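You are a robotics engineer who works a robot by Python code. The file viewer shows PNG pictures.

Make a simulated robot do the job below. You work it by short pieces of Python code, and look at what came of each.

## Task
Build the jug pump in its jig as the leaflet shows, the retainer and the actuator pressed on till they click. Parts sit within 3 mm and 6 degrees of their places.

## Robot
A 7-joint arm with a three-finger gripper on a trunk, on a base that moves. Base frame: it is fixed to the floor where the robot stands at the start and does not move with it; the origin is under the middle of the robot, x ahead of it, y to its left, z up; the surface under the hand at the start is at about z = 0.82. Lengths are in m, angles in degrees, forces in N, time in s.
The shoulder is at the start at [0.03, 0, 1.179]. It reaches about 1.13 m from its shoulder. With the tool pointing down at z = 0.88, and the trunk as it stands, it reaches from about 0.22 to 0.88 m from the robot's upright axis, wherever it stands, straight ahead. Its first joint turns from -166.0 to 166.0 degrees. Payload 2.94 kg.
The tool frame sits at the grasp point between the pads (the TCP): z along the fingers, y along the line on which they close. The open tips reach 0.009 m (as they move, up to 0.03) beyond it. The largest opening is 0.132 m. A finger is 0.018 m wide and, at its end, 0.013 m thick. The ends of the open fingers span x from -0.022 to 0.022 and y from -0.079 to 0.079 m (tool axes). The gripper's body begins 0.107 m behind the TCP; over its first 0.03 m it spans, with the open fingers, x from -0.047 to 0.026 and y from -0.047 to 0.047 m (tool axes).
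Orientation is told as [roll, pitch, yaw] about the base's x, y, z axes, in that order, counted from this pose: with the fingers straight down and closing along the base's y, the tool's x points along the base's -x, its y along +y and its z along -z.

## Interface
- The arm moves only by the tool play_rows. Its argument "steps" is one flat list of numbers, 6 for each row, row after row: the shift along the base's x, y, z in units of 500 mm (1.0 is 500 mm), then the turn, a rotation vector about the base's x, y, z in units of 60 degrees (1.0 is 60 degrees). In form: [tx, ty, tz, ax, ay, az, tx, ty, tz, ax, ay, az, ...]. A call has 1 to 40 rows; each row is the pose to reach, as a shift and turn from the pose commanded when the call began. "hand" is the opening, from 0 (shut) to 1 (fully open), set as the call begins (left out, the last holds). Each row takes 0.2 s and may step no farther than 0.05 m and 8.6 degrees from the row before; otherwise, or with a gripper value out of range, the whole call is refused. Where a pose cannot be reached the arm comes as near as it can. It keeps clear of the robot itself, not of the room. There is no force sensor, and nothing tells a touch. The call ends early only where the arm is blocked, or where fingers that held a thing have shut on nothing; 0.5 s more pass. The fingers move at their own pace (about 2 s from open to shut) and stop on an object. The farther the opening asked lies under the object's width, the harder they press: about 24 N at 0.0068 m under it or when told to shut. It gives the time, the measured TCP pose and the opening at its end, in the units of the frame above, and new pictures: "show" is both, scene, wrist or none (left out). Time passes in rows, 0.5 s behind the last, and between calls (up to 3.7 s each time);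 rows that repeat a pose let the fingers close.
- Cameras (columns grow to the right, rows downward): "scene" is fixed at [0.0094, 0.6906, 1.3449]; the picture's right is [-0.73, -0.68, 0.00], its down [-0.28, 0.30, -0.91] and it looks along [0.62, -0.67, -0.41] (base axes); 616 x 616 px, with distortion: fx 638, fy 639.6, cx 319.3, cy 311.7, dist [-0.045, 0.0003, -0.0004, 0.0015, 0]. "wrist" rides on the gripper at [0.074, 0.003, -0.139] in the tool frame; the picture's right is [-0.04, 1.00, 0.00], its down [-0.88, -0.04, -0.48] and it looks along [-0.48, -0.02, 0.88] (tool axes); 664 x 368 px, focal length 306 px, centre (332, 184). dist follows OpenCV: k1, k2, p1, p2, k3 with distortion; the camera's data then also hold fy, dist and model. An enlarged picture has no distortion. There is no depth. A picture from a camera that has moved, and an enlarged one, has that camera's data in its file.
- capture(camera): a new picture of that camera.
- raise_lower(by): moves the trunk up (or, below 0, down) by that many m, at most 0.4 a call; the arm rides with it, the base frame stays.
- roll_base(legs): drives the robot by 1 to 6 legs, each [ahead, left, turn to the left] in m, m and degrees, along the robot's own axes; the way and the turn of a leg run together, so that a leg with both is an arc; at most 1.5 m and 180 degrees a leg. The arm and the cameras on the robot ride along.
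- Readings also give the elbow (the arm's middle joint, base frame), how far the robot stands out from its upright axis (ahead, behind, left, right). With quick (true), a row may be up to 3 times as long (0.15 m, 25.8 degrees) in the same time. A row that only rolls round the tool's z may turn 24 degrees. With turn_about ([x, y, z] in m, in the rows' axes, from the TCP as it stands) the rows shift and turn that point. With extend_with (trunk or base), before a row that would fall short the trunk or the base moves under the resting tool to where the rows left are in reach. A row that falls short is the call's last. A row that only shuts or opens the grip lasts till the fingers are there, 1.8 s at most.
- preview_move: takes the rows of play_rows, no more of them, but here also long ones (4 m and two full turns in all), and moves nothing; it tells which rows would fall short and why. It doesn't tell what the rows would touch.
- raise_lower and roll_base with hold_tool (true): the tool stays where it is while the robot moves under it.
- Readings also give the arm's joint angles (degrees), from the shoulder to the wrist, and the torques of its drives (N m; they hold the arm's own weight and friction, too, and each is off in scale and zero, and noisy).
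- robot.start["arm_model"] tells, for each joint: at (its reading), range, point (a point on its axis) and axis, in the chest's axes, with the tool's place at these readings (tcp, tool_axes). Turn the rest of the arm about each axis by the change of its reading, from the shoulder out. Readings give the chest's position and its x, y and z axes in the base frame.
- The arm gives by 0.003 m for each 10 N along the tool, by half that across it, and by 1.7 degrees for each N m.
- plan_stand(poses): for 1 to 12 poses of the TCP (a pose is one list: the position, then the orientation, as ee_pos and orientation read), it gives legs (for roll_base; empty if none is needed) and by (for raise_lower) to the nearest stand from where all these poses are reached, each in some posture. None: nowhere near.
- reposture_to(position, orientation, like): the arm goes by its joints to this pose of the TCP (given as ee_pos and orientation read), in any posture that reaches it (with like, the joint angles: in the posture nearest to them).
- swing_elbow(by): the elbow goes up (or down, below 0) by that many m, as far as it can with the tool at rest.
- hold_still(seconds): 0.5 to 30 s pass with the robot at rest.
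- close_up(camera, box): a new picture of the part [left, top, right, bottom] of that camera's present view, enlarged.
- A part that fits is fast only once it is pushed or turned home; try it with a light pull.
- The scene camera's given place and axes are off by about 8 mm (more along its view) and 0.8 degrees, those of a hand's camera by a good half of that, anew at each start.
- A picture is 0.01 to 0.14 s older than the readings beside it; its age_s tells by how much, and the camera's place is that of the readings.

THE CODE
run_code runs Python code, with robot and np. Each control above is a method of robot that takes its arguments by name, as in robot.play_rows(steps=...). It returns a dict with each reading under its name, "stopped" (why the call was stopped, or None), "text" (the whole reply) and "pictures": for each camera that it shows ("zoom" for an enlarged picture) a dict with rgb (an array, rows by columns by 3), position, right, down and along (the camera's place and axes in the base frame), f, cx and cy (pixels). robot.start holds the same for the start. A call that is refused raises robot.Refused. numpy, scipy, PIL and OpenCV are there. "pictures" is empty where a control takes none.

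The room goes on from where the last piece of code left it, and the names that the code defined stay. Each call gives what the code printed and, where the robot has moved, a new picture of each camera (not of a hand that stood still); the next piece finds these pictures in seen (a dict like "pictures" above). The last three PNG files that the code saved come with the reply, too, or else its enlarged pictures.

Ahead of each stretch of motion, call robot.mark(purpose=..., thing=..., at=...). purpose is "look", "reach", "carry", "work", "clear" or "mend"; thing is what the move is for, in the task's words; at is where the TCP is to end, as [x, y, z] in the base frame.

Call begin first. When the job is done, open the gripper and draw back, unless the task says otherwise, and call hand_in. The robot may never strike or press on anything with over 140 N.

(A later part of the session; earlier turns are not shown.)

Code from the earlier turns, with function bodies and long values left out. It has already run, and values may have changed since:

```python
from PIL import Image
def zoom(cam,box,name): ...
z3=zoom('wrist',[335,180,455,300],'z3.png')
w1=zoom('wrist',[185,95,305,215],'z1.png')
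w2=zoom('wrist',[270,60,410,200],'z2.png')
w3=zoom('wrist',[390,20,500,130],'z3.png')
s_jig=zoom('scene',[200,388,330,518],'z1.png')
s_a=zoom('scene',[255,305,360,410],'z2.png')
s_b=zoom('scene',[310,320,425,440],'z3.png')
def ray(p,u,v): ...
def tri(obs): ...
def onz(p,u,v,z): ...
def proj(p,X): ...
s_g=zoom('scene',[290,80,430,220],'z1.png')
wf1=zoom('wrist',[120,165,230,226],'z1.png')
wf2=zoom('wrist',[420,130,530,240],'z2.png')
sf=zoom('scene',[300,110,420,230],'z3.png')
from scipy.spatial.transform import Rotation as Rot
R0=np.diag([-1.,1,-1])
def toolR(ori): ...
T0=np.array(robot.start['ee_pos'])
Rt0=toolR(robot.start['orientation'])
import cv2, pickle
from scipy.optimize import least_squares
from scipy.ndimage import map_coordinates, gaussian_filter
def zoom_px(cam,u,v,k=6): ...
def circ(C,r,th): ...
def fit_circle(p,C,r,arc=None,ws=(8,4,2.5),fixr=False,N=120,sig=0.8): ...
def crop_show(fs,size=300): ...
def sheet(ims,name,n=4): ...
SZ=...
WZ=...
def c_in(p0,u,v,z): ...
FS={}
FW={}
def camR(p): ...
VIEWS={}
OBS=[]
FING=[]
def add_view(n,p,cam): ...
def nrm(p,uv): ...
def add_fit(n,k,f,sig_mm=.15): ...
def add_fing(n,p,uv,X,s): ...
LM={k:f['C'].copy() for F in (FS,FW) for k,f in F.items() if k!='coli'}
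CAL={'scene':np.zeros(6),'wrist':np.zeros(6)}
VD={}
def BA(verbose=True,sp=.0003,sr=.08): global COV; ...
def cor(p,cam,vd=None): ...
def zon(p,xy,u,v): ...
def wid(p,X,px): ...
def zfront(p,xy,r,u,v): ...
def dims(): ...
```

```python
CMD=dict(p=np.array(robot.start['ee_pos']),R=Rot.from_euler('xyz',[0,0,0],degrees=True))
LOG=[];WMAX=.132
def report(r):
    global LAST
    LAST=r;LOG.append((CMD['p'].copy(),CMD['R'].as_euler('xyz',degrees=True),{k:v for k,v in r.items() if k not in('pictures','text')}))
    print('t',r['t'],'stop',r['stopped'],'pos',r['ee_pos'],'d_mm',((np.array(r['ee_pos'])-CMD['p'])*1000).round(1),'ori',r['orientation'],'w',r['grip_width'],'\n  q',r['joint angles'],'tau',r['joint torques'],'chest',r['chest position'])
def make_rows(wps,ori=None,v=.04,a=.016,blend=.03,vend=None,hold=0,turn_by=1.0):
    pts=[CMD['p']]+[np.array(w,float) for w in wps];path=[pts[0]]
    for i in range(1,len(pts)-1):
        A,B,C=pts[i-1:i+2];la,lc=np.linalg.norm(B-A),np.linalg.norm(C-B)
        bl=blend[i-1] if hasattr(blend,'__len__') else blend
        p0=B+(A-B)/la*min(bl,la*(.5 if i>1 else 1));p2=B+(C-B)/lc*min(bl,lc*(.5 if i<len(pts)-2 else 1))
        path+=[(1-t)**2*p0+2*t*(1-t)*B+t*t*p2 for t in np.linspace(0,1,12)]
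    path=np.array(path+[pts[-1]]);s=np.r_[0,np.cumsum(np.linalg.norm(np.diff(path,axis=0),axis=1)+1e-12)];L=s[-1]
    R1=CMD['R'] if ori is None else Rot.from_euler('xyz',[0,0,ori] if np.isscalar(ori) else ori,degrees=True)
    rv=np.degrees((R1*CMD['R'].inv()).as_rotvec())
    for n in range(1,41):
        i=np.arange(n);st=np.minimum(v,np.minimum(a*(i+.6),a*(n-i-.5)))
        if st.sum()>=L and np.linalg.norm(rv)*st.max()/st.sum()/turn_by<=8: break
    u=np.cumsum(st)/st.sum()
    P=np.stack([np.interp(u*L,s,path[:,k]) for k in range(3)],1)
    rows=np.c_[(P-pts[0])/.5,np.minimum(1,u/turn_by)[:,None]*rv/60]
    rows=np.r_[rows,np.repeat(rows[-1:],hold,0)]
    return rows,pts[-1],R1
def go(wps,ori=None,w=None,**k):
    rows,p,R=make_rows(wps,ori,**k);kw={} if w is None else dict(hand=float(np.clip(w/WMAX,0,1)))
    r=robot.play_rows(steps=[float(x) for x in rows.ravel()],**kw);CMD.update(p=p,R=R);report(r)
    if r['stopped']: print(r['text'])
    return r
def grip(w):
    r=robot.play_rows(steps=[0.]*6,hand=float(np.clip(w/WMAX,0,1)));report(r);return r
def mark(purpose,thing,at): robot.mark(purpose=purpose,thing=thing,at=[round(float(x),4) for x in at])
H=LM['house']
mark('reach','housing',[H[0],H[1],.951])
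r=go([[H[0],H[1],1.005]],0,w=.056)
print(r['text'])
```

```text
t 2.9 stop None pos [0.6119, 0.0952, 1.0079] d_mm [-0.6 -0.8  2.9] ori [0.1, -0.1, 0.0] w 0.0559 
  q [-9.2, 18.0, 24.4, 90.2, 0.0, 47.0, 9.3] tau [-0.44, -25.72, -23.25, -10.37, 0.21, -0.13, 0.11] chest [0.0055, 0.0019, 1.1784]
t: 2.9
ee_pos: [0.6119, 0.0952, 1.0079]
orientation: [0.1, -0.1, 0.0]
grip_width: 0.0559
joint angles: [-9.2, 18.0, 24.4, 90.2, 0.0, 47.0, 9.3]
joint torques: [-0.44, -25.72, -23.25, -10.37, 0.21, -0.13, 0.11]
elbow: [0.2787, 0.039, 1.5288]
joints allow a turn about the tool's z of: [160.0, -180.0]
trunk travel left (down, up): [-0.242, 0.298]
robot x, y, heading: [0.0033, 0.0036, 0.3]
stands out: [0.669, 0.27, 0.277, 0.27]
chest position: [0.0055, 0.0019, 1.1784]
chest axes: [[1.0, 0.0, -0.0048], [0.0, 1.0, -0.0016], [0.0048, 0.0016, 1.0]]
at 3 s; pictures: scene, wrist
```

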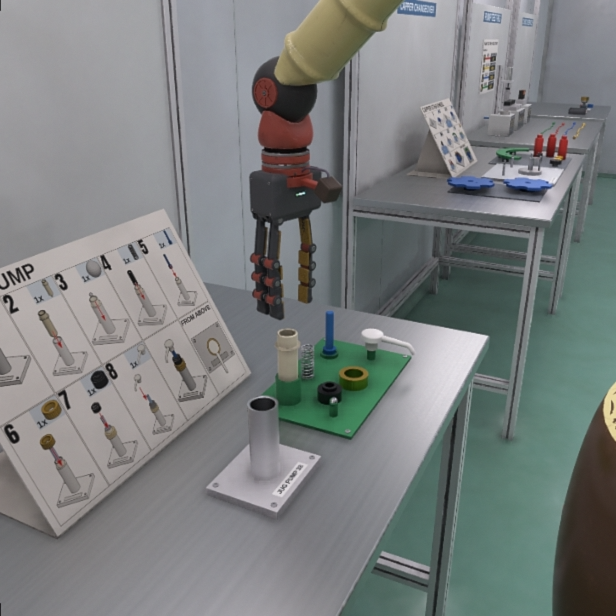

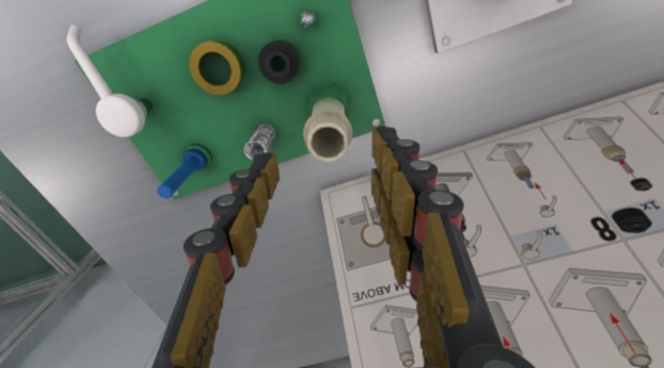

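```python
RAD=dict(jig=.0187,house=.0119,pist=.00675,ret=.0073,col=.0231,jA=.004,jB=.004,jC=.004,jD=.004,t1=.0038,t2=.0038,t3=.0038,t4=.0038)
def cur(cam): return robot.capture(camera=cam)['pictures'][cam]
def zoom_at(cam,X,k=6,base=None):
    base=base or cur(cam);u,v=proj(cor(base,cam),X)
    return cor(zoom_px(cam,u,v,k),cam)
def survey(n,keys,ws=(10,5,2.5),arcs={}):
    base=cur('wrist');F={}
    for k in keys:
        p=zoom_at('wrist',LM[k],base=base);F[k]=fit_circle(p,LM[k],RAD[k],ws=ws[:1],fixr=True,arc=arcs.get(k));F[k]=fit_circle(p,F[k]['C'],RAD[k],ws=ws[1:],arc=arcs.get(k))
        f=F[k];print(k,((f['C']-LM[k])*1000).round(2),'r',round(f['r']*1000,2),'err',round(f['err'],2),f['n'])
    sheet([crop_show([f]) for f in F.values()],'z1.png');return base,F
def commit(n,base,F,skip=()):
    add_view(n,base,'wrist');OBS[:]=[o for o in OBS if o[0]!=n]
    for k,f in F.items():
        if k not in skip: add_fit(n,k,f,.25 if (k[0] in 'jt' and k!='jig') or k=='pist' else .1)
b1,F1=survey('W1',['house','pist','ret','col','jD','t3'])
TC=np.array(LAST['ee_pos'])
pw=zoom_at('wrist',TC+[0,0,-.02],4);Image.fromarray(pw['rgb']).save('z2.png')
ps=zoom_at('scene',TC+[0,0,-.03],6);Image.fromarray(ps['rgb']).save('z3.png')
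```

```text
house [0.88 0.77 0.  ] r 11.91 err 0.2 120
pist [1.14 0.53 0.  ] r 6.93 err 0.22 117
ret [0.63 0.63 0.  ] r 7.37 err 0.19 116
col [0.71 0.49 0.  ] r 23.16 err 0.23 119
jD [0.47 1.01 0.  ] r 3.95 err 0.43 116
t3 [0.65 0.96 0.  ] r 3.69 err 0.34 120
at 3 s; pictures: z1.png, z2.png, z3.png
```

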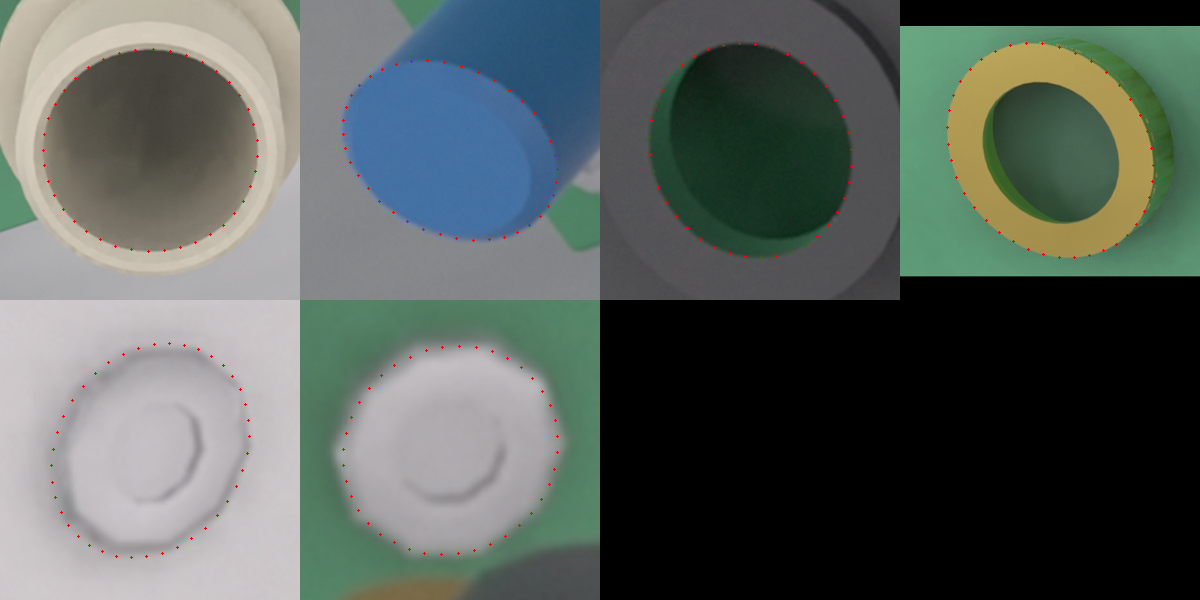

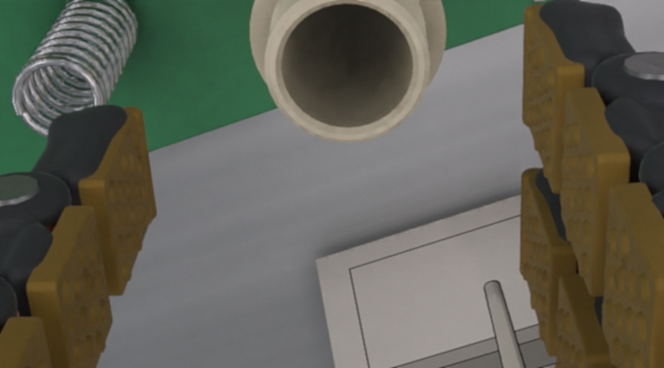

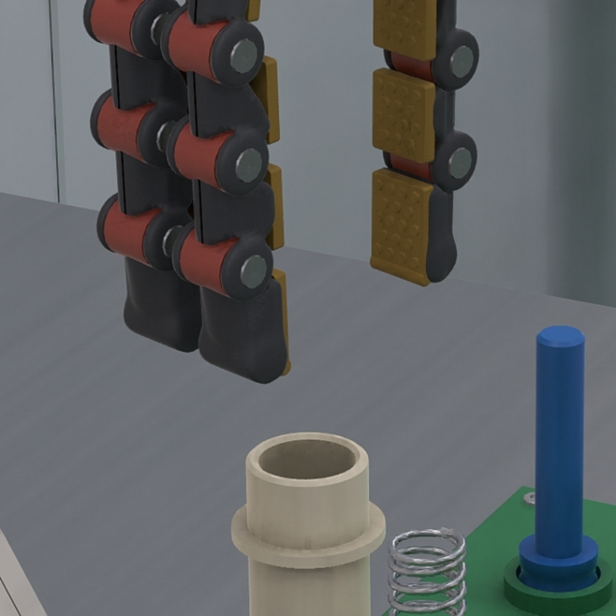

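```python
commit('W1',b1,F1)
# scene observation of housing mouth: centre of the dark inner ellipse
OBS[:]=[o for o in OBS if not(o[0]=='S' and o[1]=='house')]
OBS.append(('S','house',nrm(s_a,(190,163.8)),.2e-3))
BA()
def tool_of(X,r=None):
    r=r or LAST;return (np.array(X)-np.array(r['ee_pos']))@toolR(r['orientation'])
pw=cor(pw['raw'],'wrist');ps=cor(ps['raw'],'scene')
for a,b in (((142,109),(428,286)),((157,213),(371,266)),((526,2),(290,373))):
    X,e=tri([(pw,*a),(ps,*b)]);print(tool_of(X),e)
dims()
```

```text
cost 7.1 n 43
scene [ 9.7   2.99 11.71] [ 0.86 -0.01 -0.12] sd [2.54 1.9  2.73] [0.12 0.17 0.15]
wrist [ 5.02 -5.1  -1.93] [-0.33  0.29  0.17] sd [0.55 0.53 0.55] [0.17 0.15 0.16]
jig [0.504  0.2447 0.932 ] [0.7  0.74 1.01]
house [0.613  0.0966 0.9379] [0.69 0.46 1.  ]
pist [ 0.6656 -0.0537  0.9065] [1.13 0.85 1.21]
ret [0.569  0.0528 0.8503] [0.85 0.61 1.21]
col [ 0.5715 -0.0067  0.8453] [0.93 0.69 1.25]
jA [0.4805 0.1842 0.8337] [0.81 0.81 1.32]
jB [0.4503 0.2808 0.8337] [0.93 1.   1.32]
jC [0.528  0.3053 0.8337] [1.06 1.02 1.32]
t1 [0.491  0.1011 0.8276] [0.83 0.73 1.34]
t2 [ 0.566  -0.1377  0.8276] [1.23 1.08 1.34]
jD [0.5582 0.2087 0.8337] [0.92 0.8  1.32]
t3 [0.6354 0.1465 0.8276] [1.09 0.74 1.34]
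W0 [ 0.07  0.08 -0.06] [-0.01  0.03 -0.01]
W1 [-0.09 -0.09  0.03] [-0.01 -0.03  0.02]
big []
[ 0.0097 -0.0287  0.03  ] [0.929211818377145, 0.9292118183771667]
[-0.0082 -0.0282  0.0299] [0.20644498518663895, 0.2064449851865868]
[0.0224 0.0287 0.0308] [0.1769403156265895, 0.17694031562665966]
house OD 0.029769198958662046 flange 0.03745957535631641 ID 0.023319205850951936 body 0.029779115051578885 holder 0.03875476994518209
 top 0.9382141000638777 flange top 0.9210712540858621 flange bot 0.9177697973100046 holder top 0.8620353484007924 holder bot 0.8268327400282451
jig OD 0.037356456635712784 ID 0.03074919219674318 base 0.8323397748191155
stem 0.013498674562783539 head 0.02290383634247579 top 0.9076113320782146 head top 0.8391595688275472 head bot 0.8340955428354538 ring top 0.8311874752272053 base 0.8269154540836474
ret OD 0.03714852356487866 neck 0.022185923795691426 hole 0.014704623911097805 top 0.8502441215544914 shoulder 0.8434049483643853 base 0.8283782604197357
col OD 0.04614521942090549 ID 0.030455844817797628 top 0.8451771128419543 base 0.8279182344471212
ball (array([0.534 , 0.0821, 0.8492]), [0.4097280384005231, 0.4097280384005603]) 0.011607903581311694
spring (array([0.6393, 0.0272, 0.8795]), [0.5025926931760912, 0.5025926931760083]) 0.020611180560950355 base 0.8278418613564648
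act (array([ 0.6025, -0.0917,  0.8751]), [0.7542786670466084, 0.7542786670466627]) 0.037967132897982904 skirt 0.02160198940747303 post 0.01407402340183849 head bot 0.8650827520753451 skirt bot 0.847833772351406 base 0.8279689297520332
spout tip (array([ 0.533 , -0.1163,  0.8513]), [0.5252281439729425, 0.5252281439727553]) knee (array([ 0.5422, -0.1116,  0.8667]), [1.0348830236848205, 1.034883023684738])
leaflet corner [0.7192 0.0809 0.822 ]
at 3 s; pictures: none, as the robot has not moved
```

```python
r=robot.capture(camera='wrist');print(r['text']);print({k:v for k,v in r['pictures']['wrist'].items() if k!='rgb'});print(list(r))
print(b1['position']-np.array(LAST['ee_pos']))
print(robot.preview_move(steps=[0,0,-.1,0,0,0])['text'])
```

```text
taken
{'position': array([0.5384, 0.0971, 1.1469]), 'right': array([ 0.044,  0.999, -0.001]), 'down': array([ 0.8791, -0.0383,  0.475 ]), 'along': array([ 0.4745, -0.0218, -0.8799]), 'f': 306.5, 'cx': 332.0, 'cy': 184.0, 'age_s': 0.095}
['stopped', 'text', 'taken', 'pictures']
[-0.0735  0.0019  0.139 ]
every row is in reach
at 3 s; pictures: scene, wrist
```

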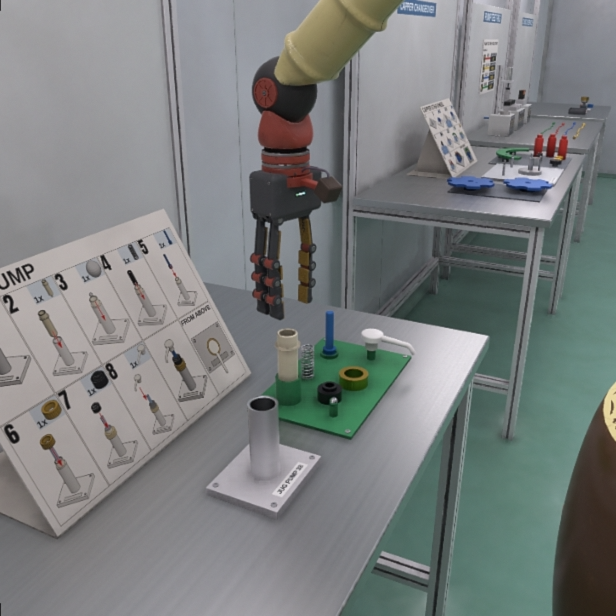

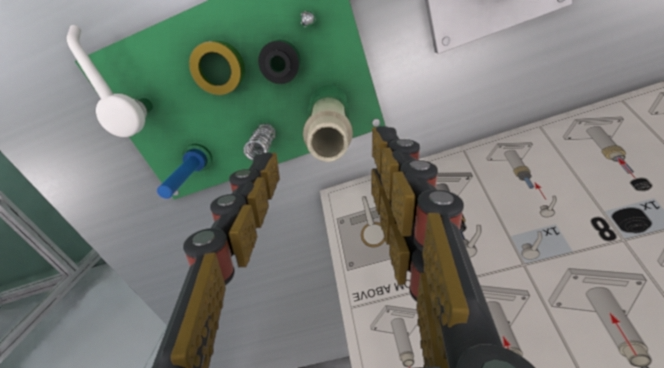

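```python
CMD['p']=np.array(LAST['ee_pos'])
H=LM['house']
r=go([[H[0],H[1]-.0003,.9538]],0,w=.044,a=.010)
b2,F2=survey('W2',['house','pist','ret','col'])
TC=np.array(LAST['ee_pos'])
pw=zoom_at('wrist',TC+[0,0,-.022],4);Image.fromarray(pw['rgb']).save('z2.png')
ps=zoom_at('scene',TC+[0,0,-.03],6);Image.fromarray(ps['rgb']).save('z3.png')
```

```text
t 4.1 stop None pos [0.6122, 0.0959, 0.9523] d_mm [-0.8 -0.4 -1.5] ori [0.0, 0.0, 0.0] w 0.044 
  q [-9.4, 21.6, 26.9, 89.6, -0.1, 41.8, 9.5] tau [0.16, -27.88, -23.24, -9.18, 0.22, -0.25, -0.01] chest [0.0059, 0.0021, 1.1784]
house [-0.43 -0.54  0.  ] r 12.18 err 1.08 47
pist [-2.05  0.59  0.  ] r 6.42 err 0.4 37
ret [-1.9   1.37  0.  ] r 7.3 err 0.17 118
col [-1.95  1.86  0.  ] r 22.88 err 0.16 99
at 4 s; pictures: scene, wrist, z1.png, z2.png, z3.png
```

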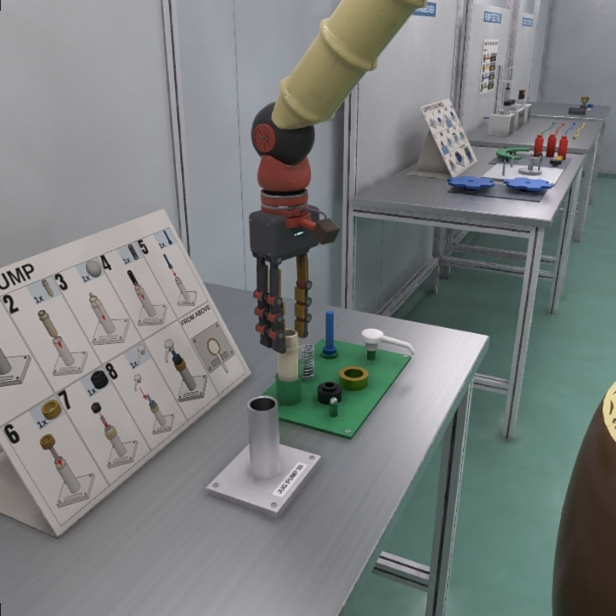

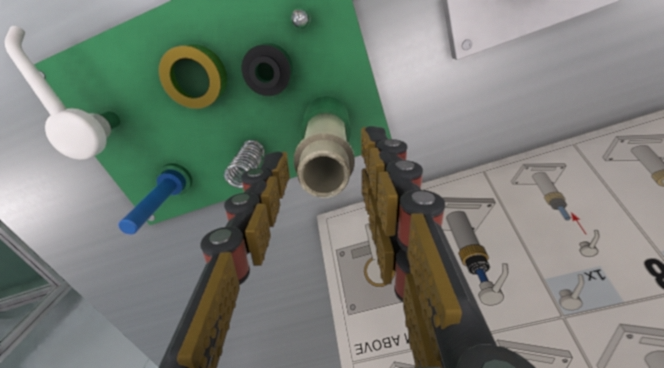

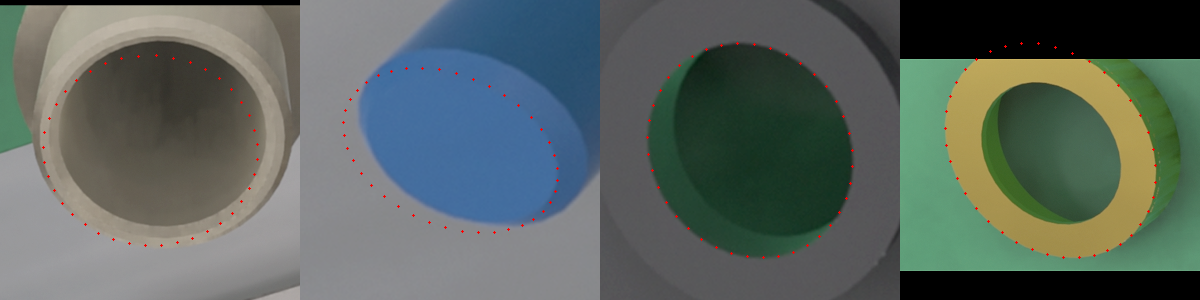

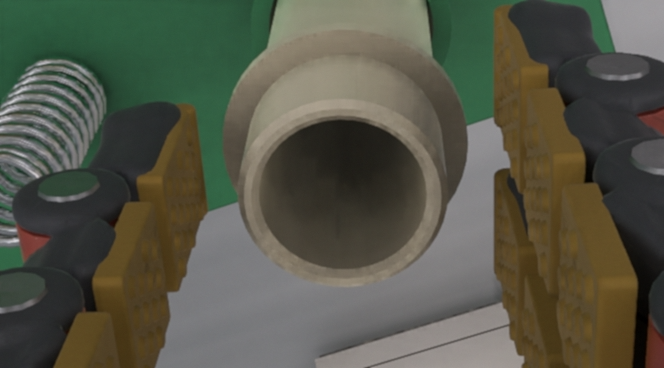

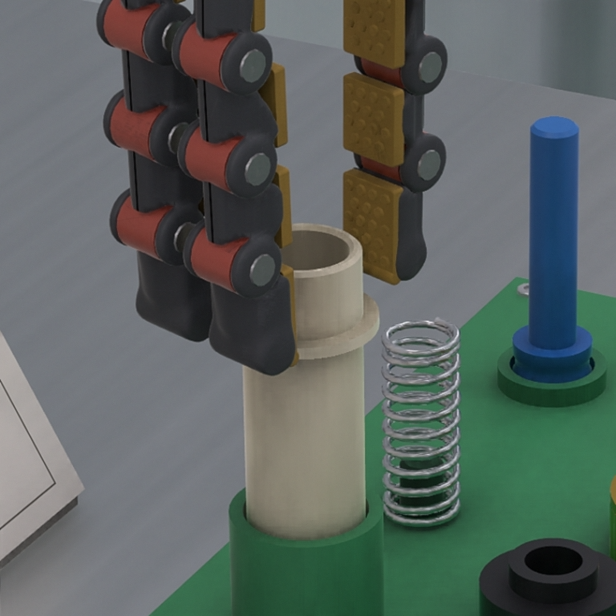

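```python
def coarse(p,C,r,rng=.004,arc=None,step=.0002):
    img=np.stack([gaussian_filter(p['rgb'][...,i].astype(float),1.2) for i in range(3)],-1);H_,W_=img.shape[:2]
    a0=np.arctan2(*(p['position']-C)[[1,0]])
    th=a0+(np.linspace(0,2*np.pi,48,endpoint=False) if arc is None else np.radians(np.concatenate([np.linspace(a,b,max(4,int((b-a)/7))) for a,b in arc])))
    g=np.arange(-rng,rng+1e-9,step);D=np.stack(np.meshgrid(g,g,[0],indexing='ij'),-1).reshape(-1,1,3)
    e=wid(p,C,2.5)
    def smp(rr):
        Q=proj(p,circ(C,rr,th)[None]+D);ok=(Q[...,0]>1)&(Q[...,0]<W_-1)&(Q[...,1]>1)&(Q[...,1]<H_-1)
        return np.stack([map_coordinates(img[...,i],[Q[...,1]-.5,Q[...,0]-.5],order=1,mode='nearest') for i in range(3)],-1),ok
    (A,o1),(B,o2)=smp(r-e),smp(r+e)
    sc=(np.sqrt(np.linalg.norm(A-B,axis=-1))*(o1&o2)).sum(1)
    return np.array(C)+D[sc.argmax(),0]
def find(cam,C,r,arc=None,rng=.004,k=None,base=None,ws=(5,3,2),fixr=False):
    base=base or cur(cam)
    if k is None:
        c=cor(base,cam);P=proj(c,circ(C,r+rng,np.linspace(0,6.28,24)));k=min(6,*(np.array(base['rgb'].shape[1::-1])/np.ptp(P,axis=0)/1.05))
    p=zoom_at(cam,C,k,base=base)
    return fit_circle(p,coarse(p,C,r,rng,arc),r,arc=arc,ws=ws,fixr=fixr)
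def survey(n,keys,arcs={}):
    base=cur('wrist');F={};base['cmd']=(CMD['p'].copy(),CMD['R']);base['read']=(np.array(LAST['ee_pos']),np.array(LAST['orientation']))
    for k in keys:
        f=F[k]=find('wrist',LM[k],RAD[k],arcs.get(k),base=base)
        print(k,((f['C']-LM[k])*1000).round(2),'r',round(f['r']*1000,2),'err',round(f['err'],2),f['n'])
    sheet([crop_show([f]) for f in F.values()],'z1.png');return base,F
b2,F2=survey('W2',['house','pist','ret','col','jD'])
commit('W2',b2,F2);BA(sp=.001,sr=.08)
for n in VD:
    v=VIEWS[n];print(n,'world corr',(v['R']@VD[n][:3]*1000).round(2),np.degrees(v['R']@VD[n][3:]).round(2))
f=find('wrist',LM['house'],.0119);print(f['r'],tool_of(f['C']),tool_of(LM['house']-VIEWS['W2']['R']@VD['W2'][:3]))
```

```text
house [-2.55  0.95  0.  ] r 11.73 err 0.24 120
pist [-2.98  2.38  0.  ] r 6.86 err 0.24 116
ret [-1.9   1.37  0.  ] r 7.3 err 0.24 116
col [-1.97  1.86  0.  ] r 22.9 err 0.24 120
jD [-1.63  0.46  0.  ] r 3.84 err 0.45 96
cost 8.2 n 53
scene [8.48 2.32 7.72] [ 0.73  0.09 -0.28] sd [2.74 2.06 4.21] [0.14 0.18 0.17]
wrist [ 5.22 -4.28 -1.94] [-0.06  0.23  0.15] sd [0.66 0.63 0.56] [0.2  0.18 0.16]
jig [0.5031 0.2455 0.9307] [0.91 1.07 1.43]
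house [0.6124 0.0968 0.9364] [1.02 0.67 1.46]
pist [ 0.6649 -0.054   0.9049] [1.45 1.2  1.7 ]
ret [0.5679 0.0528 0.8487] [1.09 0.8  1.83]
col [ 0.5703 -0.007   0.8436] [1.16 0.96 1.86]
jA [0.479  0.1847 0.8321] [1.07 1.   1.92]
jB [0.4487 0.2817 0.8321] [1.24 1.34 1.93]
jC [0.5267 0.3063 0.8321] [1.32 1.43 1.93]
t1 [0.4894 0.1012 0.8261] [1.07 0.85 1.95]
t2 [ 0.5646 -0.1385  0.826 ] [1.42 1.57 1.95]
jD [0.557  0.2092 0.8321] [1.18 1.05 1.92]
t3 [0.6342 0.1467 0.8261] [1.42 0.94 1.95]
W0 [ 0.42  0.14 -0.5 ] [0.01 0.02 0.  ]
W1 [ 0.02 -1.01  0.37] [-0.02 -0.    0.04]
W2 [-0.57  1.08 -0.31] [-0.   -0.02 -0.04]
big []
W0 world corr [-0.09  0.42  0.5 ] [0.02 0.01 0.01]
W1 world corr [-0.71  0.05 -0.8 ] [ 0.02 -0.02 -0.04]
W2 world corr [ 0.78 -0.61  0.79] [-0.04  0.    0.02]
0.011836388827481656 [0.001  0.0016 0.0159] [0.0005 0.0015 0.0166]
at 4 s; pictures: z1.png
```

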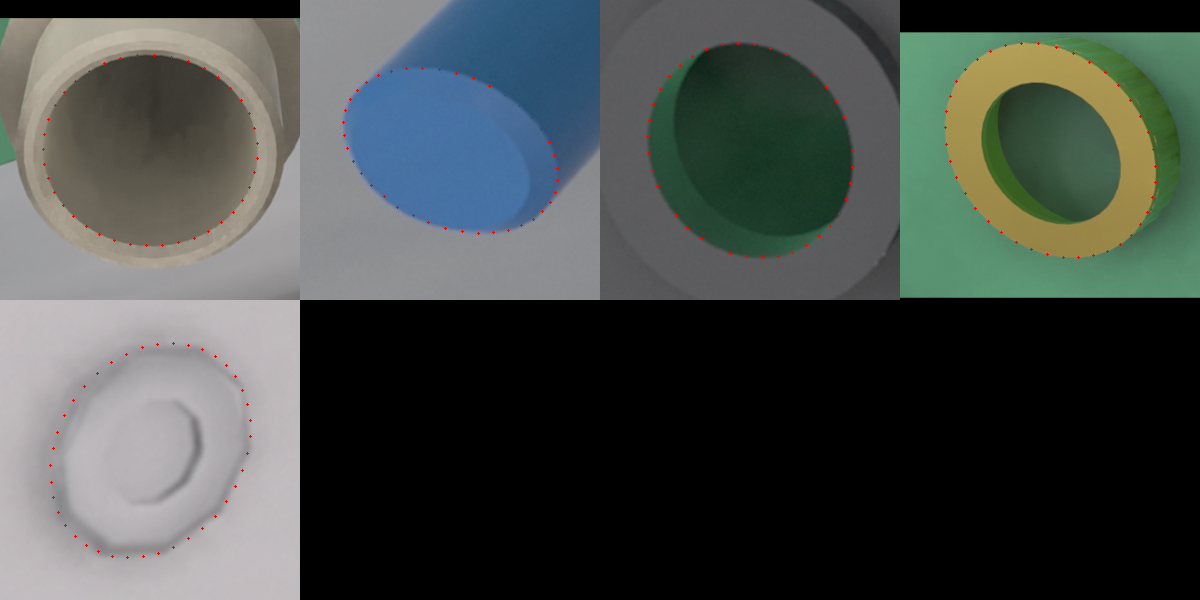

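```python
r=go([CMD['p']+[-.0003,.0012,-.0005]],0,w=.02,hold=3)
b3,F3=survey('W3',['house','pist','ret','col','jD'])
TC=np.array(LAST['ee_pos'])
pw=zoom_at('wrist',TC+[0,0,-.024],4);Image.fromarray(pw['rgb']).save('z2.png')
ps=zoom_at('scene',TC+[0,0,-.06],6);Image.fromarray(ps['rgb']).save('z3.png')
```

```text
t 5.0 stop None pos [0.6124, 0.0962, 0.9518] d_mm [-0.3 -1.3 -1.5] ori [0.0, 0.0, 0.0] w 0.0292 
  q [-9.4, 21.7, 26.9, 89.5, -0.1, 41.8, 9.6] tau [0.68, -27.16, -23.34, -9.48, 0.29, -0.12, -0.02] chest [0.0058, 0.0021, 1.1784]
house [-1.06  1.63  0.  ] r 11.84 err 0.24 114
pist [-1.32  1.32  0.  ] r 6.92 err 0.25 116
ret [-0.84  0.87  0.  ] r 7.36 err 0.24 117
col [-0.87  1.06  0.  ] r 23.09 err 0.24 120
jD [-0.7   0.46  0.  ] r 3.9 err 0.49 112
at 5 s; pictures: scene, wrist, z1.png, z2.png, z3.png
```

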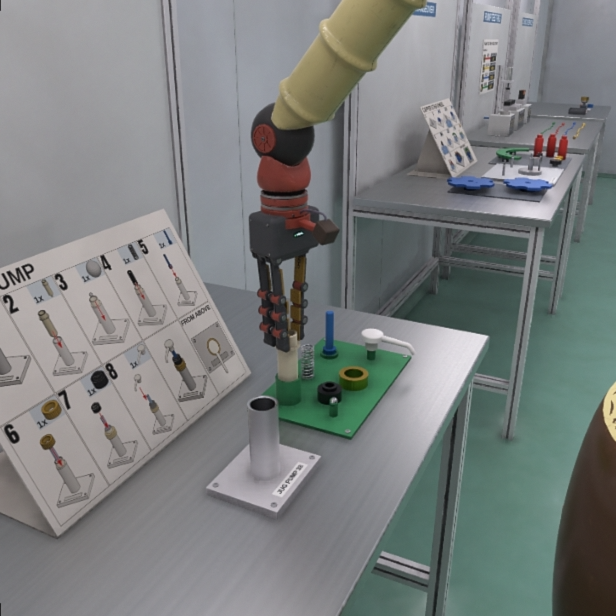

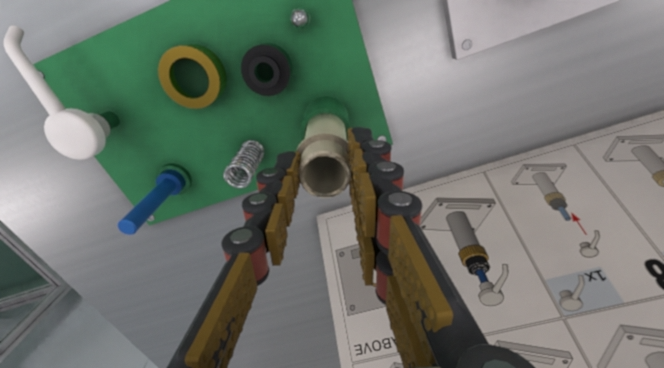

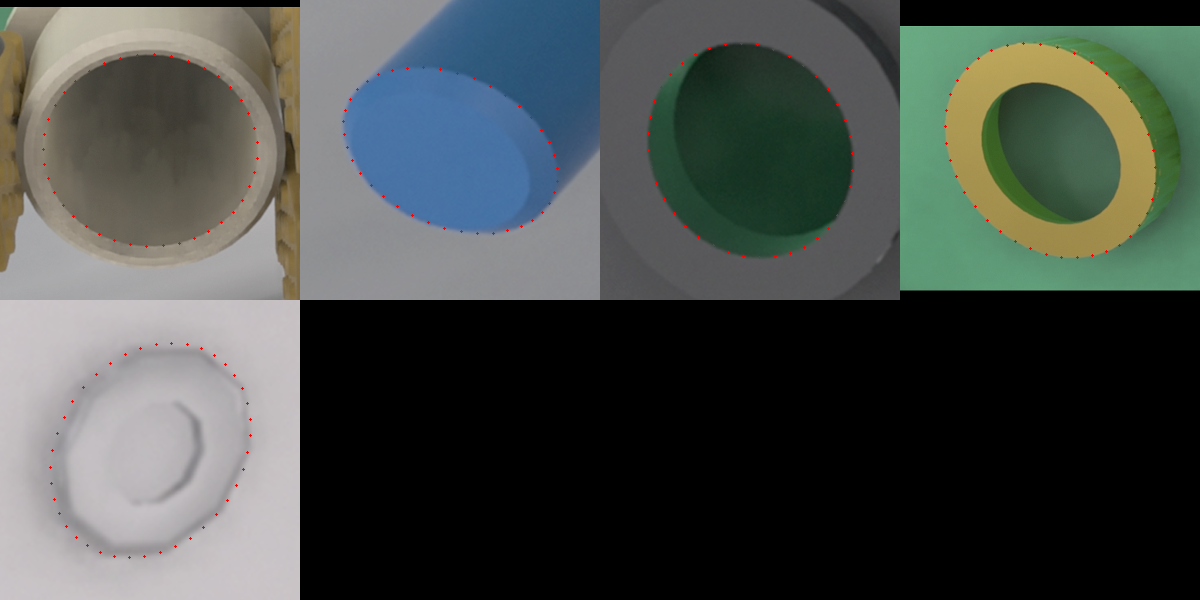

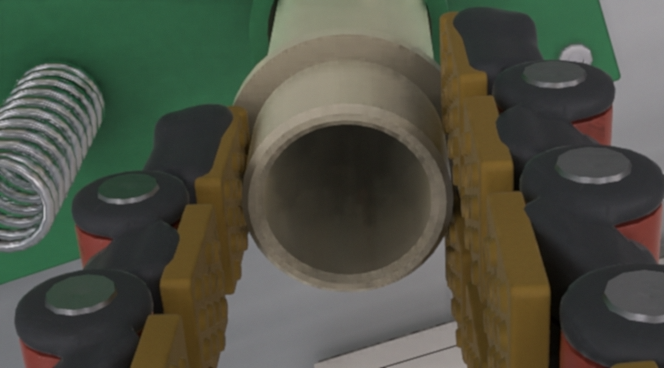

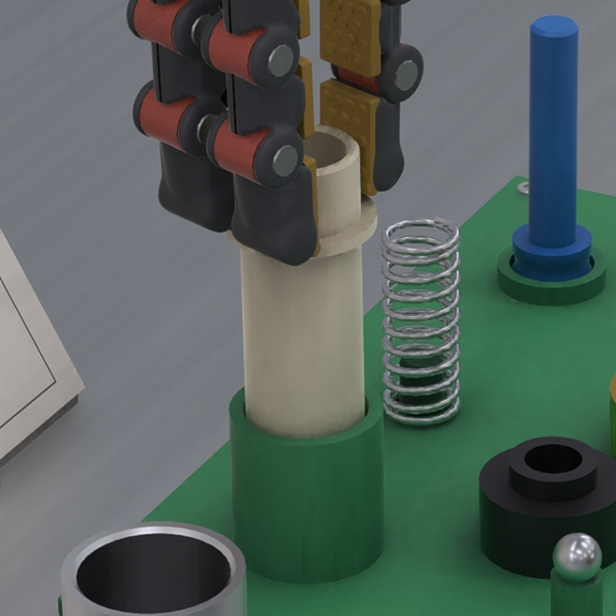

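```python
commit('W3',b3,F3,skip=('house',))
J=LM['jig'];p=CMD['p'].copy()
mark('carry','housing',[J[0],J[1],.967])
r=go([[p[0],p[1],1.075],[J[0]+.0003,J[1]+.0002,1.069]],0,blend=.07,a=.012)
TC=np.array(LAST['ee_pos'])
pw=zoom_at('wrist',TC+[0,0,-.07],2.5);Image.fromarray(pw['rgb']).save('z2.png')
ps=zoom_at('scene',TC+[0,0,-.085],5);Image.fromarray(ps['rgb']).save('z3.png')
```

```text
t 7.5 stop None pos [0.5017, 0.2448, 1.0685] d_mm [-1.7 -0.9 -0.5] ori [-0.2, -0.1, -0.1] w 0.0286 
  q [-27.5, 7.3, 24.2, 97.9, -0.3, 50.5, 27.7] tau [0.99, -22.5, -22.44, -10.69, 0.25, -0.09, -0.03] chest [0.0047, 0.0036, 1.1777]
at 8 s; pictures: scene, wrist, z2.png, z3.png
```

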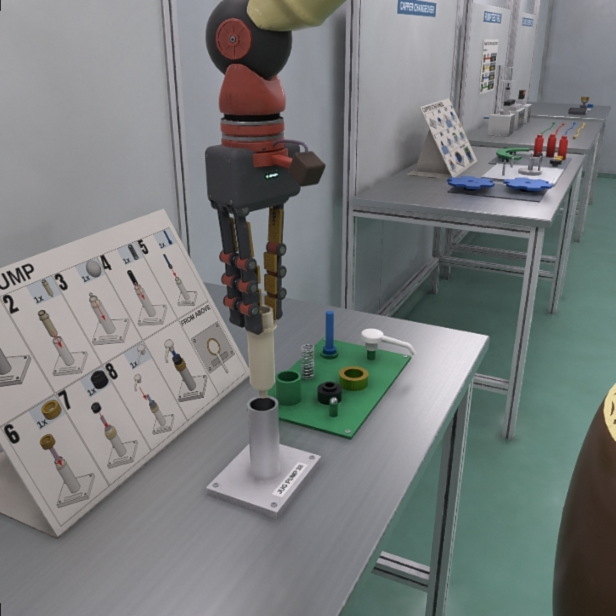

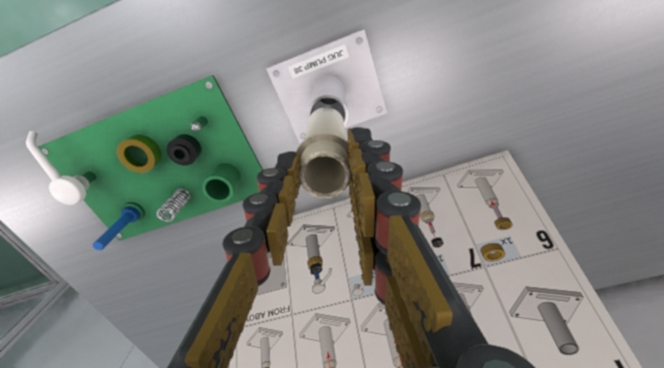

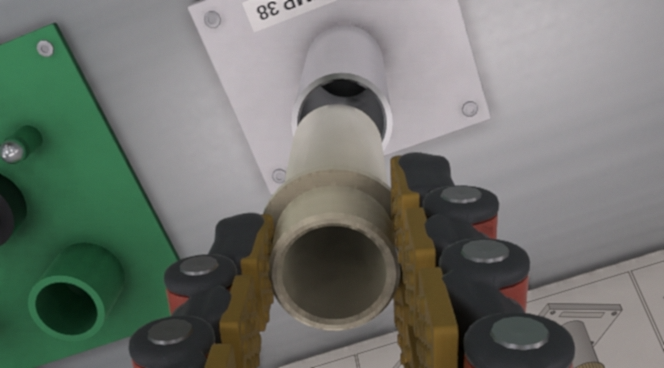

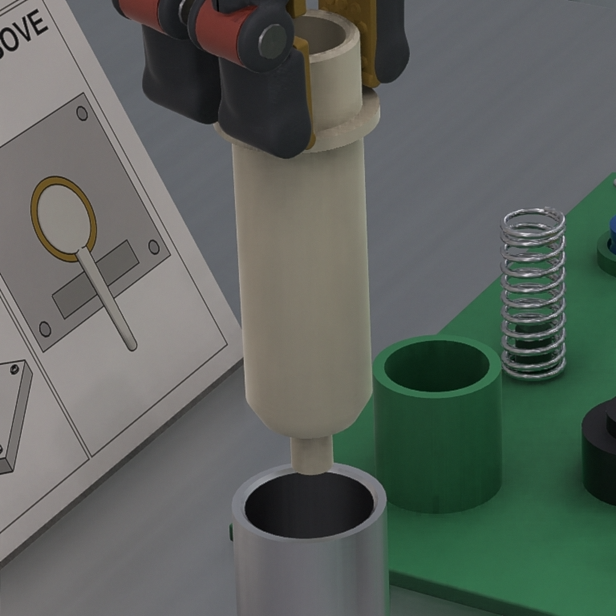

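```python
b4,F4=survey('W4',['jig','pist','ret','col','jA','jB','jC','t1'],arcs={'jig':[(-110,110)]})
commit('W4',b4,F4);BA(sp=.0008,sr=.08)
def sil(p,xy,r,zs,w=.003):
    img=np.stack([gaussian_filter(p['rgb'][...,i].astype(float),.8) for i in range(3)],-1)
    n=np.r_[np.array(xy[:2])-p['position'][:2],0];D=np.linalg.norm(n);n/=D;l=np.array([-n[1],n[0],0]);out=[]
    re=r/np.sqrt(1-(r/D)**2)
    for z in zs:
        e=[];gs=[]
        for sg in (-1,1):
            s=sg*re+np.arange(-w,w,2e-5);V=0
            for dz in np.linspace(-.001,.001,7):
                Q=proj(p,np.array([xy[0],xy[1],z+dz])+s[:,None]*l)
                V=V+np.stack([map_coordinates(img[...,i],[Q[:,1]-.5,Q[:,0]-.5],order=1,mode='nearest') for i in range(3)],-1)/7
            G=np.linalg.norm(V[20:]-V[:-20],axis=1);e.append(s[10:-10][G.argmax()]);gs.append(G.max())
        out.append((z,np.mean(e)*1000,(e[1]-e[0])*500*r/re,min(gs)))
    return l[:2],np.array(out)
J=LM['jig']
ps=zoom_at('scene',J+[0,0,.05],6);pw=zoom_at('wrist',J+[0,0,.05],6);pw=cor(pw['raw'],'wrist',VD['W4'])
print(*sil(ps,J,.0149,np.arange(.97,1.03,.01)),sep='\n');print(*sil(ps,J,.0187,[.925,.92]),sep='\n')
print(*sil(pw,J,.0149,np.arange(.965,1.01,.008)),sep='\n')
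f=fit_circle(*(lambda p:(p,coarse(p,np.array([J[0],J[1],1.052]),.0119)))(cor(zoom_at('wrist',[J[0],J[1],1.052],6)['raw'],'wrist',VD['W4'])),.0119,ws=(4,2));print(f['C']-J,f['r'])
Image.fromarray(pw['rgb']).save('z2.png')
```

```text
jig [0.71 1.54 0.  ] r 18.59 err 0.24 70
pist [1.3  1.11 0.  ] r 6.95 err 0.23 115
ret [1.07 1.47 0.  ] r 7.33 err 0.03 120
col [1.1  1.45 0.  ] r 23.19 err 0.24 120
jA [0.87 1.76 0.  ] r 3.94 err 0.25 117
jB [0.64 1.83 0.  ] r 3.91 err 0.28 113
jC [1.17 1.93 0.  ] r 3.62 err 0.38 115
t1 [1.01 1.57 0.  ] r 3.75 err 0.25 120
cost 11.9 n 77
scene [7.89 2.12 5.18] [ 0.68  0.12 -0.27] sd [2.35 1.88 2.72] [0.12 0.16 0.14]
wrist [ 5.31 -3.94 -1.9 ] [0.06 0.2  0.19] sd [0.52 0.52 0.54] [0.17 0.14 0.14]
jig [0.5029 0.2463 0.9302] [0.66 0.64 1.  ]
house [0.6124 0.0972 0.9359] [0.74 0.48 1.01]
pist [ 0.6647 -0.0538  0.9043] [1.12 0.94 1.22]
ret [0.5676 0.0532 0.8479] [0.83 0.6  1.23]
col [ 0.57   -0.0067  0.8429] [0.91 0.74 1.26]
jA [0.4786 0.1854 0.8314] [0.78 0.67 1.31]
jB [0.4483 0.2828 0.8314] [0.88 0.85 1.32]
jC [0.5266 0.3074 0.8314] [0.95 0.86 1.31]
t1 [0.4891 0.1017 0.8253] [0.8  0.64 1.34]
t2 [ 0.5641 -0.1384  0.8253] [1.18 1.21 1.34]
jD [0.5568 0.21   0.8314] [0.86 0.66 1.31]
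t3 [0.634  0.1473 0.8253] [1.07 0.65 1.34]
W0 [ 0.58  0.22 -0.74] [-0.01  0.06 -0.  ]
W1 [ 0.34 -1.13  0.53] [-0.02  0.01  0.06]
W2 [-0.2   0.78 -0.11] [-0.02 -0.01 -0.02]
W3 [-0.19  0.64 -0.1 ] [-0.03 -0.01 -0.02]
W4 [-0.54 -0.4   0.16] [ 0.07 -0.06  0.  ]
big []
[0.6598 0.7514]
[[ 0.97   -0.77   15.05   34.5136]
 [ 0.98   -0.68   15.     34.0432]
 [ 0.99   -0.6    15.08   43.0968]
 [ 1.     -0.51   15.03   50.1749]
 [ 1.01   -0.38   15.04   50.4028]
 [ 1.02   -0.36   15.06   44.61  ]
 [ 1.03    1.3    15.08    3.986 ]]
[0.6598 0.7514]
[[ 0.925   0.02   18.66   28.4382]
 [ 0.92    0.06   18.6    16.6376]]
[0.0949 0.9955]
[[ 0.965   0.28   16.3927 14.5636]
 [ 0.973  -0.2    15.8428 25.5409]
 [ 0.981  -0.31   15.6562 21.5272]
 [ 0.989   1.48   13.6233 10.4757]
 [ 0.997  -1.21   15.6169 26.1619]
 [ 1.005  -1.16   16.5106 20.2647]]
[-0.     -0.0003  0.1218] 0.011936718959366
at 8 s; pictures: z1.png, z2.png
```

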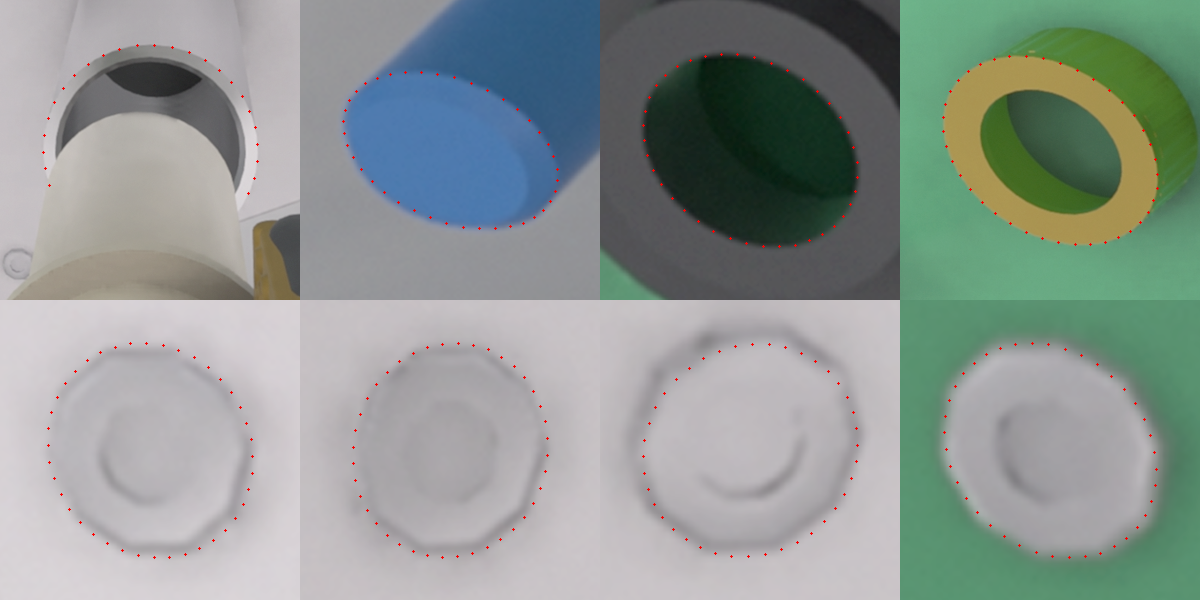

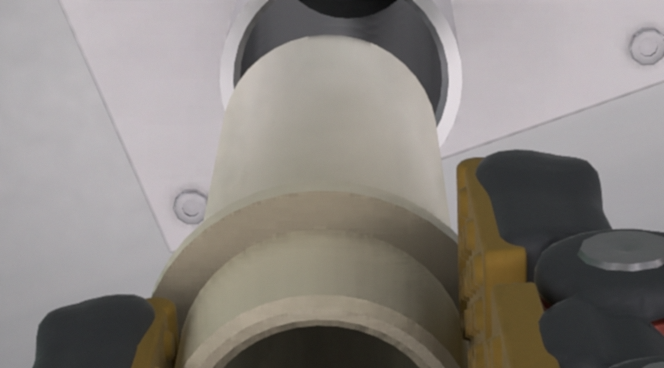

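```python
p=CMD['p']+[.0002,.0007,0]
r=go([p+[0,0,-.012],p+[0,0,-.1018]],0,v=.016,a=.007,blend=.005)
b5,F5=survey('W5',['pist','ret','col','jA','jB','t1'])
pw=zoom_at('wrist',J+[0,0,.01],4);Image.fromarray(pw['rgb']).save('z2.png')
ps=zoom_at('scene',J+[0,0,.0],6);Image.fromarray(ps['rgb']).save('z3.png')
```

```text
t 9.6 stop None pos [0.5025, 0.2468, 0.967] d_mm [-1.1  0.4 -0.2] ori [-0.1, -0.1, -0.2] w 0.0286 
  q [-27.5, 13.3, 29.7, 97.9, -0.2, 39.0, 27.8] tau [0.71, -24.77, -22.52, -8.68, 0.32, -0.26, -0.02] chest [0.0052, 0.0036, 1.1777]
pist [0.98 1.   0.  ] r 6.93 err 0.16 86
ret [1.23 0.67 0.  ] r 7.34 err 0.24 120
col [1.2  0.72 0.  ] r 23.19 err 0.24 120
jA [1.34 0.4  0.  ] r 3.71 err 0.49 109
jB [1.28 0.66 0.  ] r 3.88 err 0.28 113
t1 [1.35 0.6  0.  ] r 3.77 err 0.3 119
at 10 s; pictures: scene, wrist, z1.png, z2.png, z3.png
```

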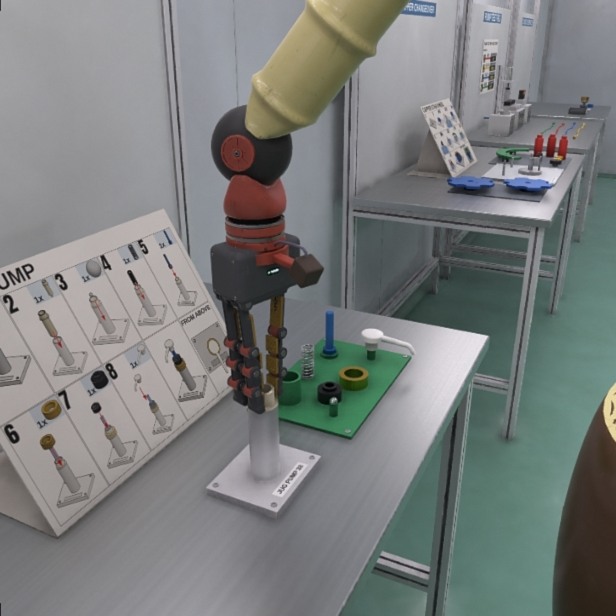

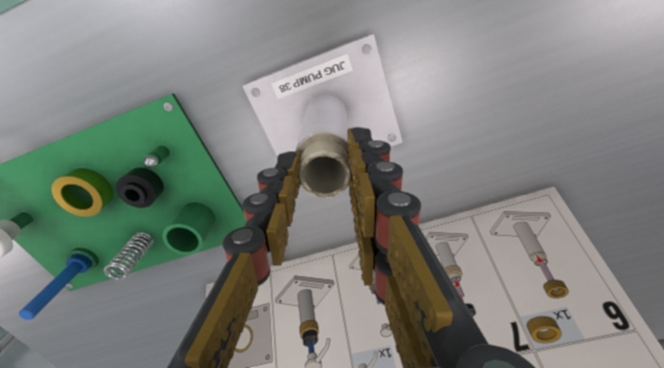

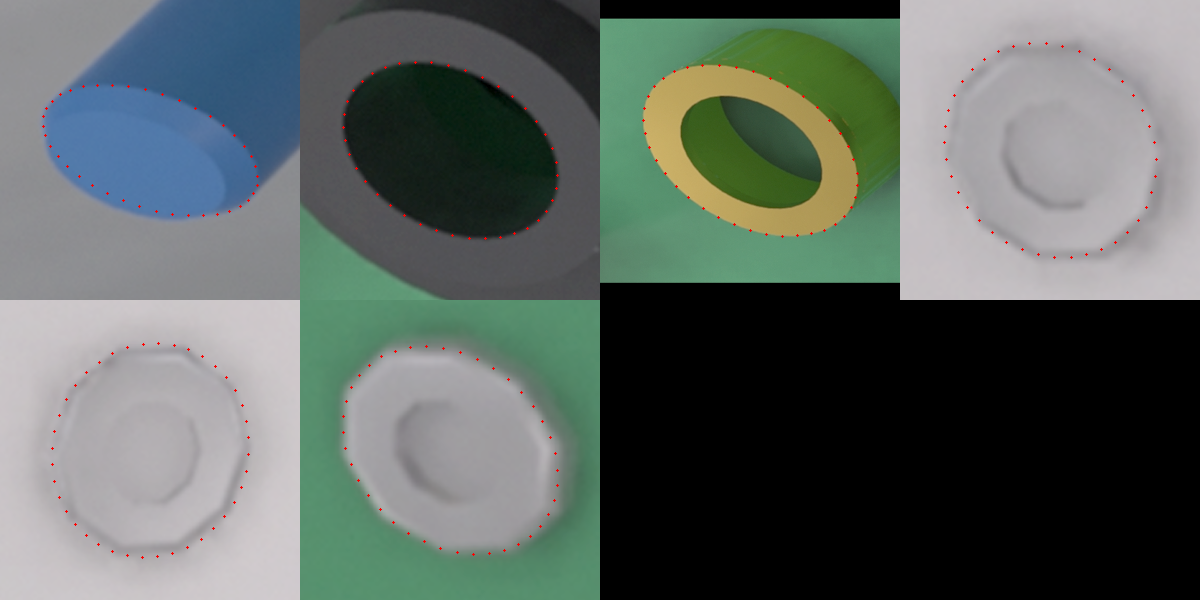

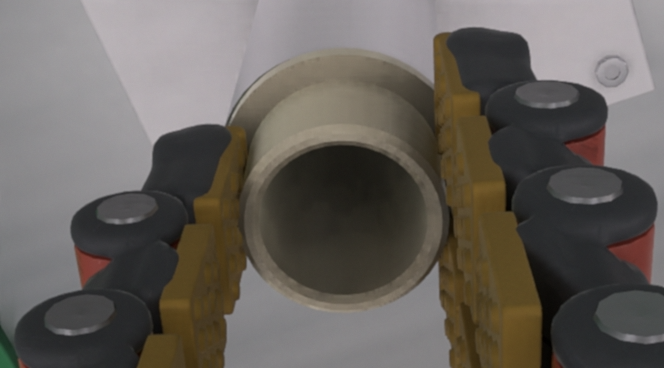

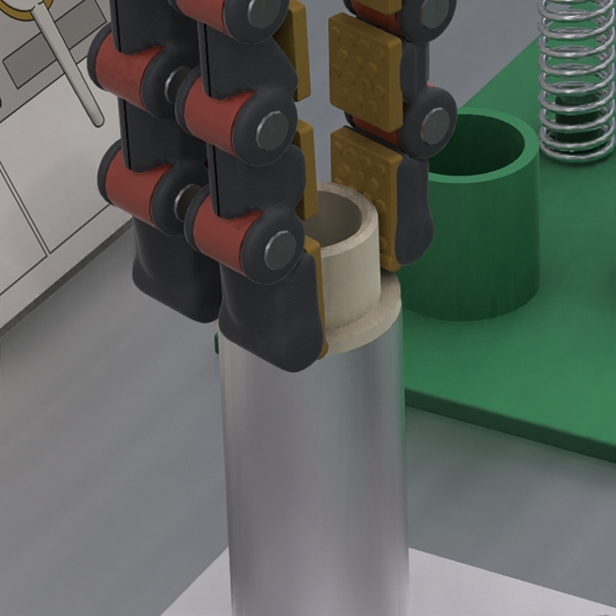

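```python
commit('W5',b5,F5,skip=('pist',));BA(verbose=False,sp=.0008,sr=.08)
def true_tcp(n,base):
    v=VIEWS[n];dR=Rot.from_rotvec(v['R']@VD[n][3:]);p,o=base['read']
    return v['pos']+v['R']@VD[n][:3]+dR.apply(p-v['pos']),dR*Rot.from_euler('xyz',o,degrees=True)
BASES=dict(W2=b2,W3=b3,W4=b4,W5=b5)
def show_true(ns=None):
    for n in ns or BASES:
        b=BASES[n];p,R=true_tcp(n,b);print(n,'true',p,'-cmd',((p-b['cmd'][0])*1000).round(1),'-read',((p-b['read'][0])*1000).round(1),R.as_euler('xyz',degrees=True).round(2))
show_true();print(LM['jig'])
def on_toolx(p,u,v,T,R,x):
    o,d=ray(p,u,v);o=(o-T)@R;d=d@R;return o+d*(x-o[0])/d[0]
g=cor(s_g,'scene');a=on_toolx(g,211,259,T0,Rt0,.025);b=on_toolx(g,332,86,T0,Rt0,.025);print(a,b)
dy,dz=(a-b)[1:];L=np.hypot(dy,dz)
tipz=lambda w:.009+np.sqrt(L*L-(dy-(.132-w)/2)**2)-dz
print(L,[(w,round(tipz(w),4)) for w in (.056,.044,.0286,.02,.012,.0105,0)])
for a_,b_ in (((243,128),(398,272)),((437,35),(327,357))):
    X,e=tri([(cor(pw['raw'],'wrist',VD['W5']),*a_),(cor(ps['raw'],'scene'),*b_)]);T,R=true_tcp('W5',b5);print((X-T)@(R.as_matrix()@R0),e)
B0=np.array([.5325,.0825,.847])
sb=zoom_at('scene',B0,12);wb=zoom_at('wrist',B0,12)
Image.fromarray((255*(sb['rgb']/255.)**.7).astype(np.uint8)).save('z1.png');Image.fromarray((255*(wb['rgb']/255.)**.7).astype(np.uint8)).save('z2.png')
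```

```text
W2 true [0.6131 0.0957 0.9529] -cmd [ 0.1 -0.6 -0.9] -read [ 0.9 -0.2  0.6] [-0.02 -0.02  0.01]
W3 true [0.6132 0.096  0.9523] -cmd [ 0.5 -1.5 -1. ] -read [ 0.8 -0.2  0.5] [-0.01 -0.03  0.01]
W4 true [0.5015 0.2442 1.0681] -cmd [-1.8 -1.5 -0.9] -read [-0.2 -0.6 -0.4] [-0.23 -0.04 -0.13]
W5 true [0.5017 0.2464 0.967 ] -cmd [-1.9  0.  -0.2] -read [-0.8 -0.4 -0. ] [-0.13 -0.08 -0.21]
[0.5033 0.2464 0.9303]
[ 0.025   0.0838 -0.073 ] [ 0.025   0.0388 -0.1104]
0.05858387493595521 [(0.056, np.float64(0.0297)), (0.044, np.float64(0.0301)), (0.0286, np.float64(0.0297)), (0.02, np.float64(0.0291)), (0.012, np.float64(0.0282)), (0.0105, np.float64(0.028)), (0, np.float64(0.0262))]
[ 0.0083 -0.014   0.0305] [1.0179264677195197, 1.0179264677193214]
[0.0204 0.0156 0.0316] [0.32585565842593, 0.32585565842587666]
at 10 s; pictures: z1.png, z2.png
```

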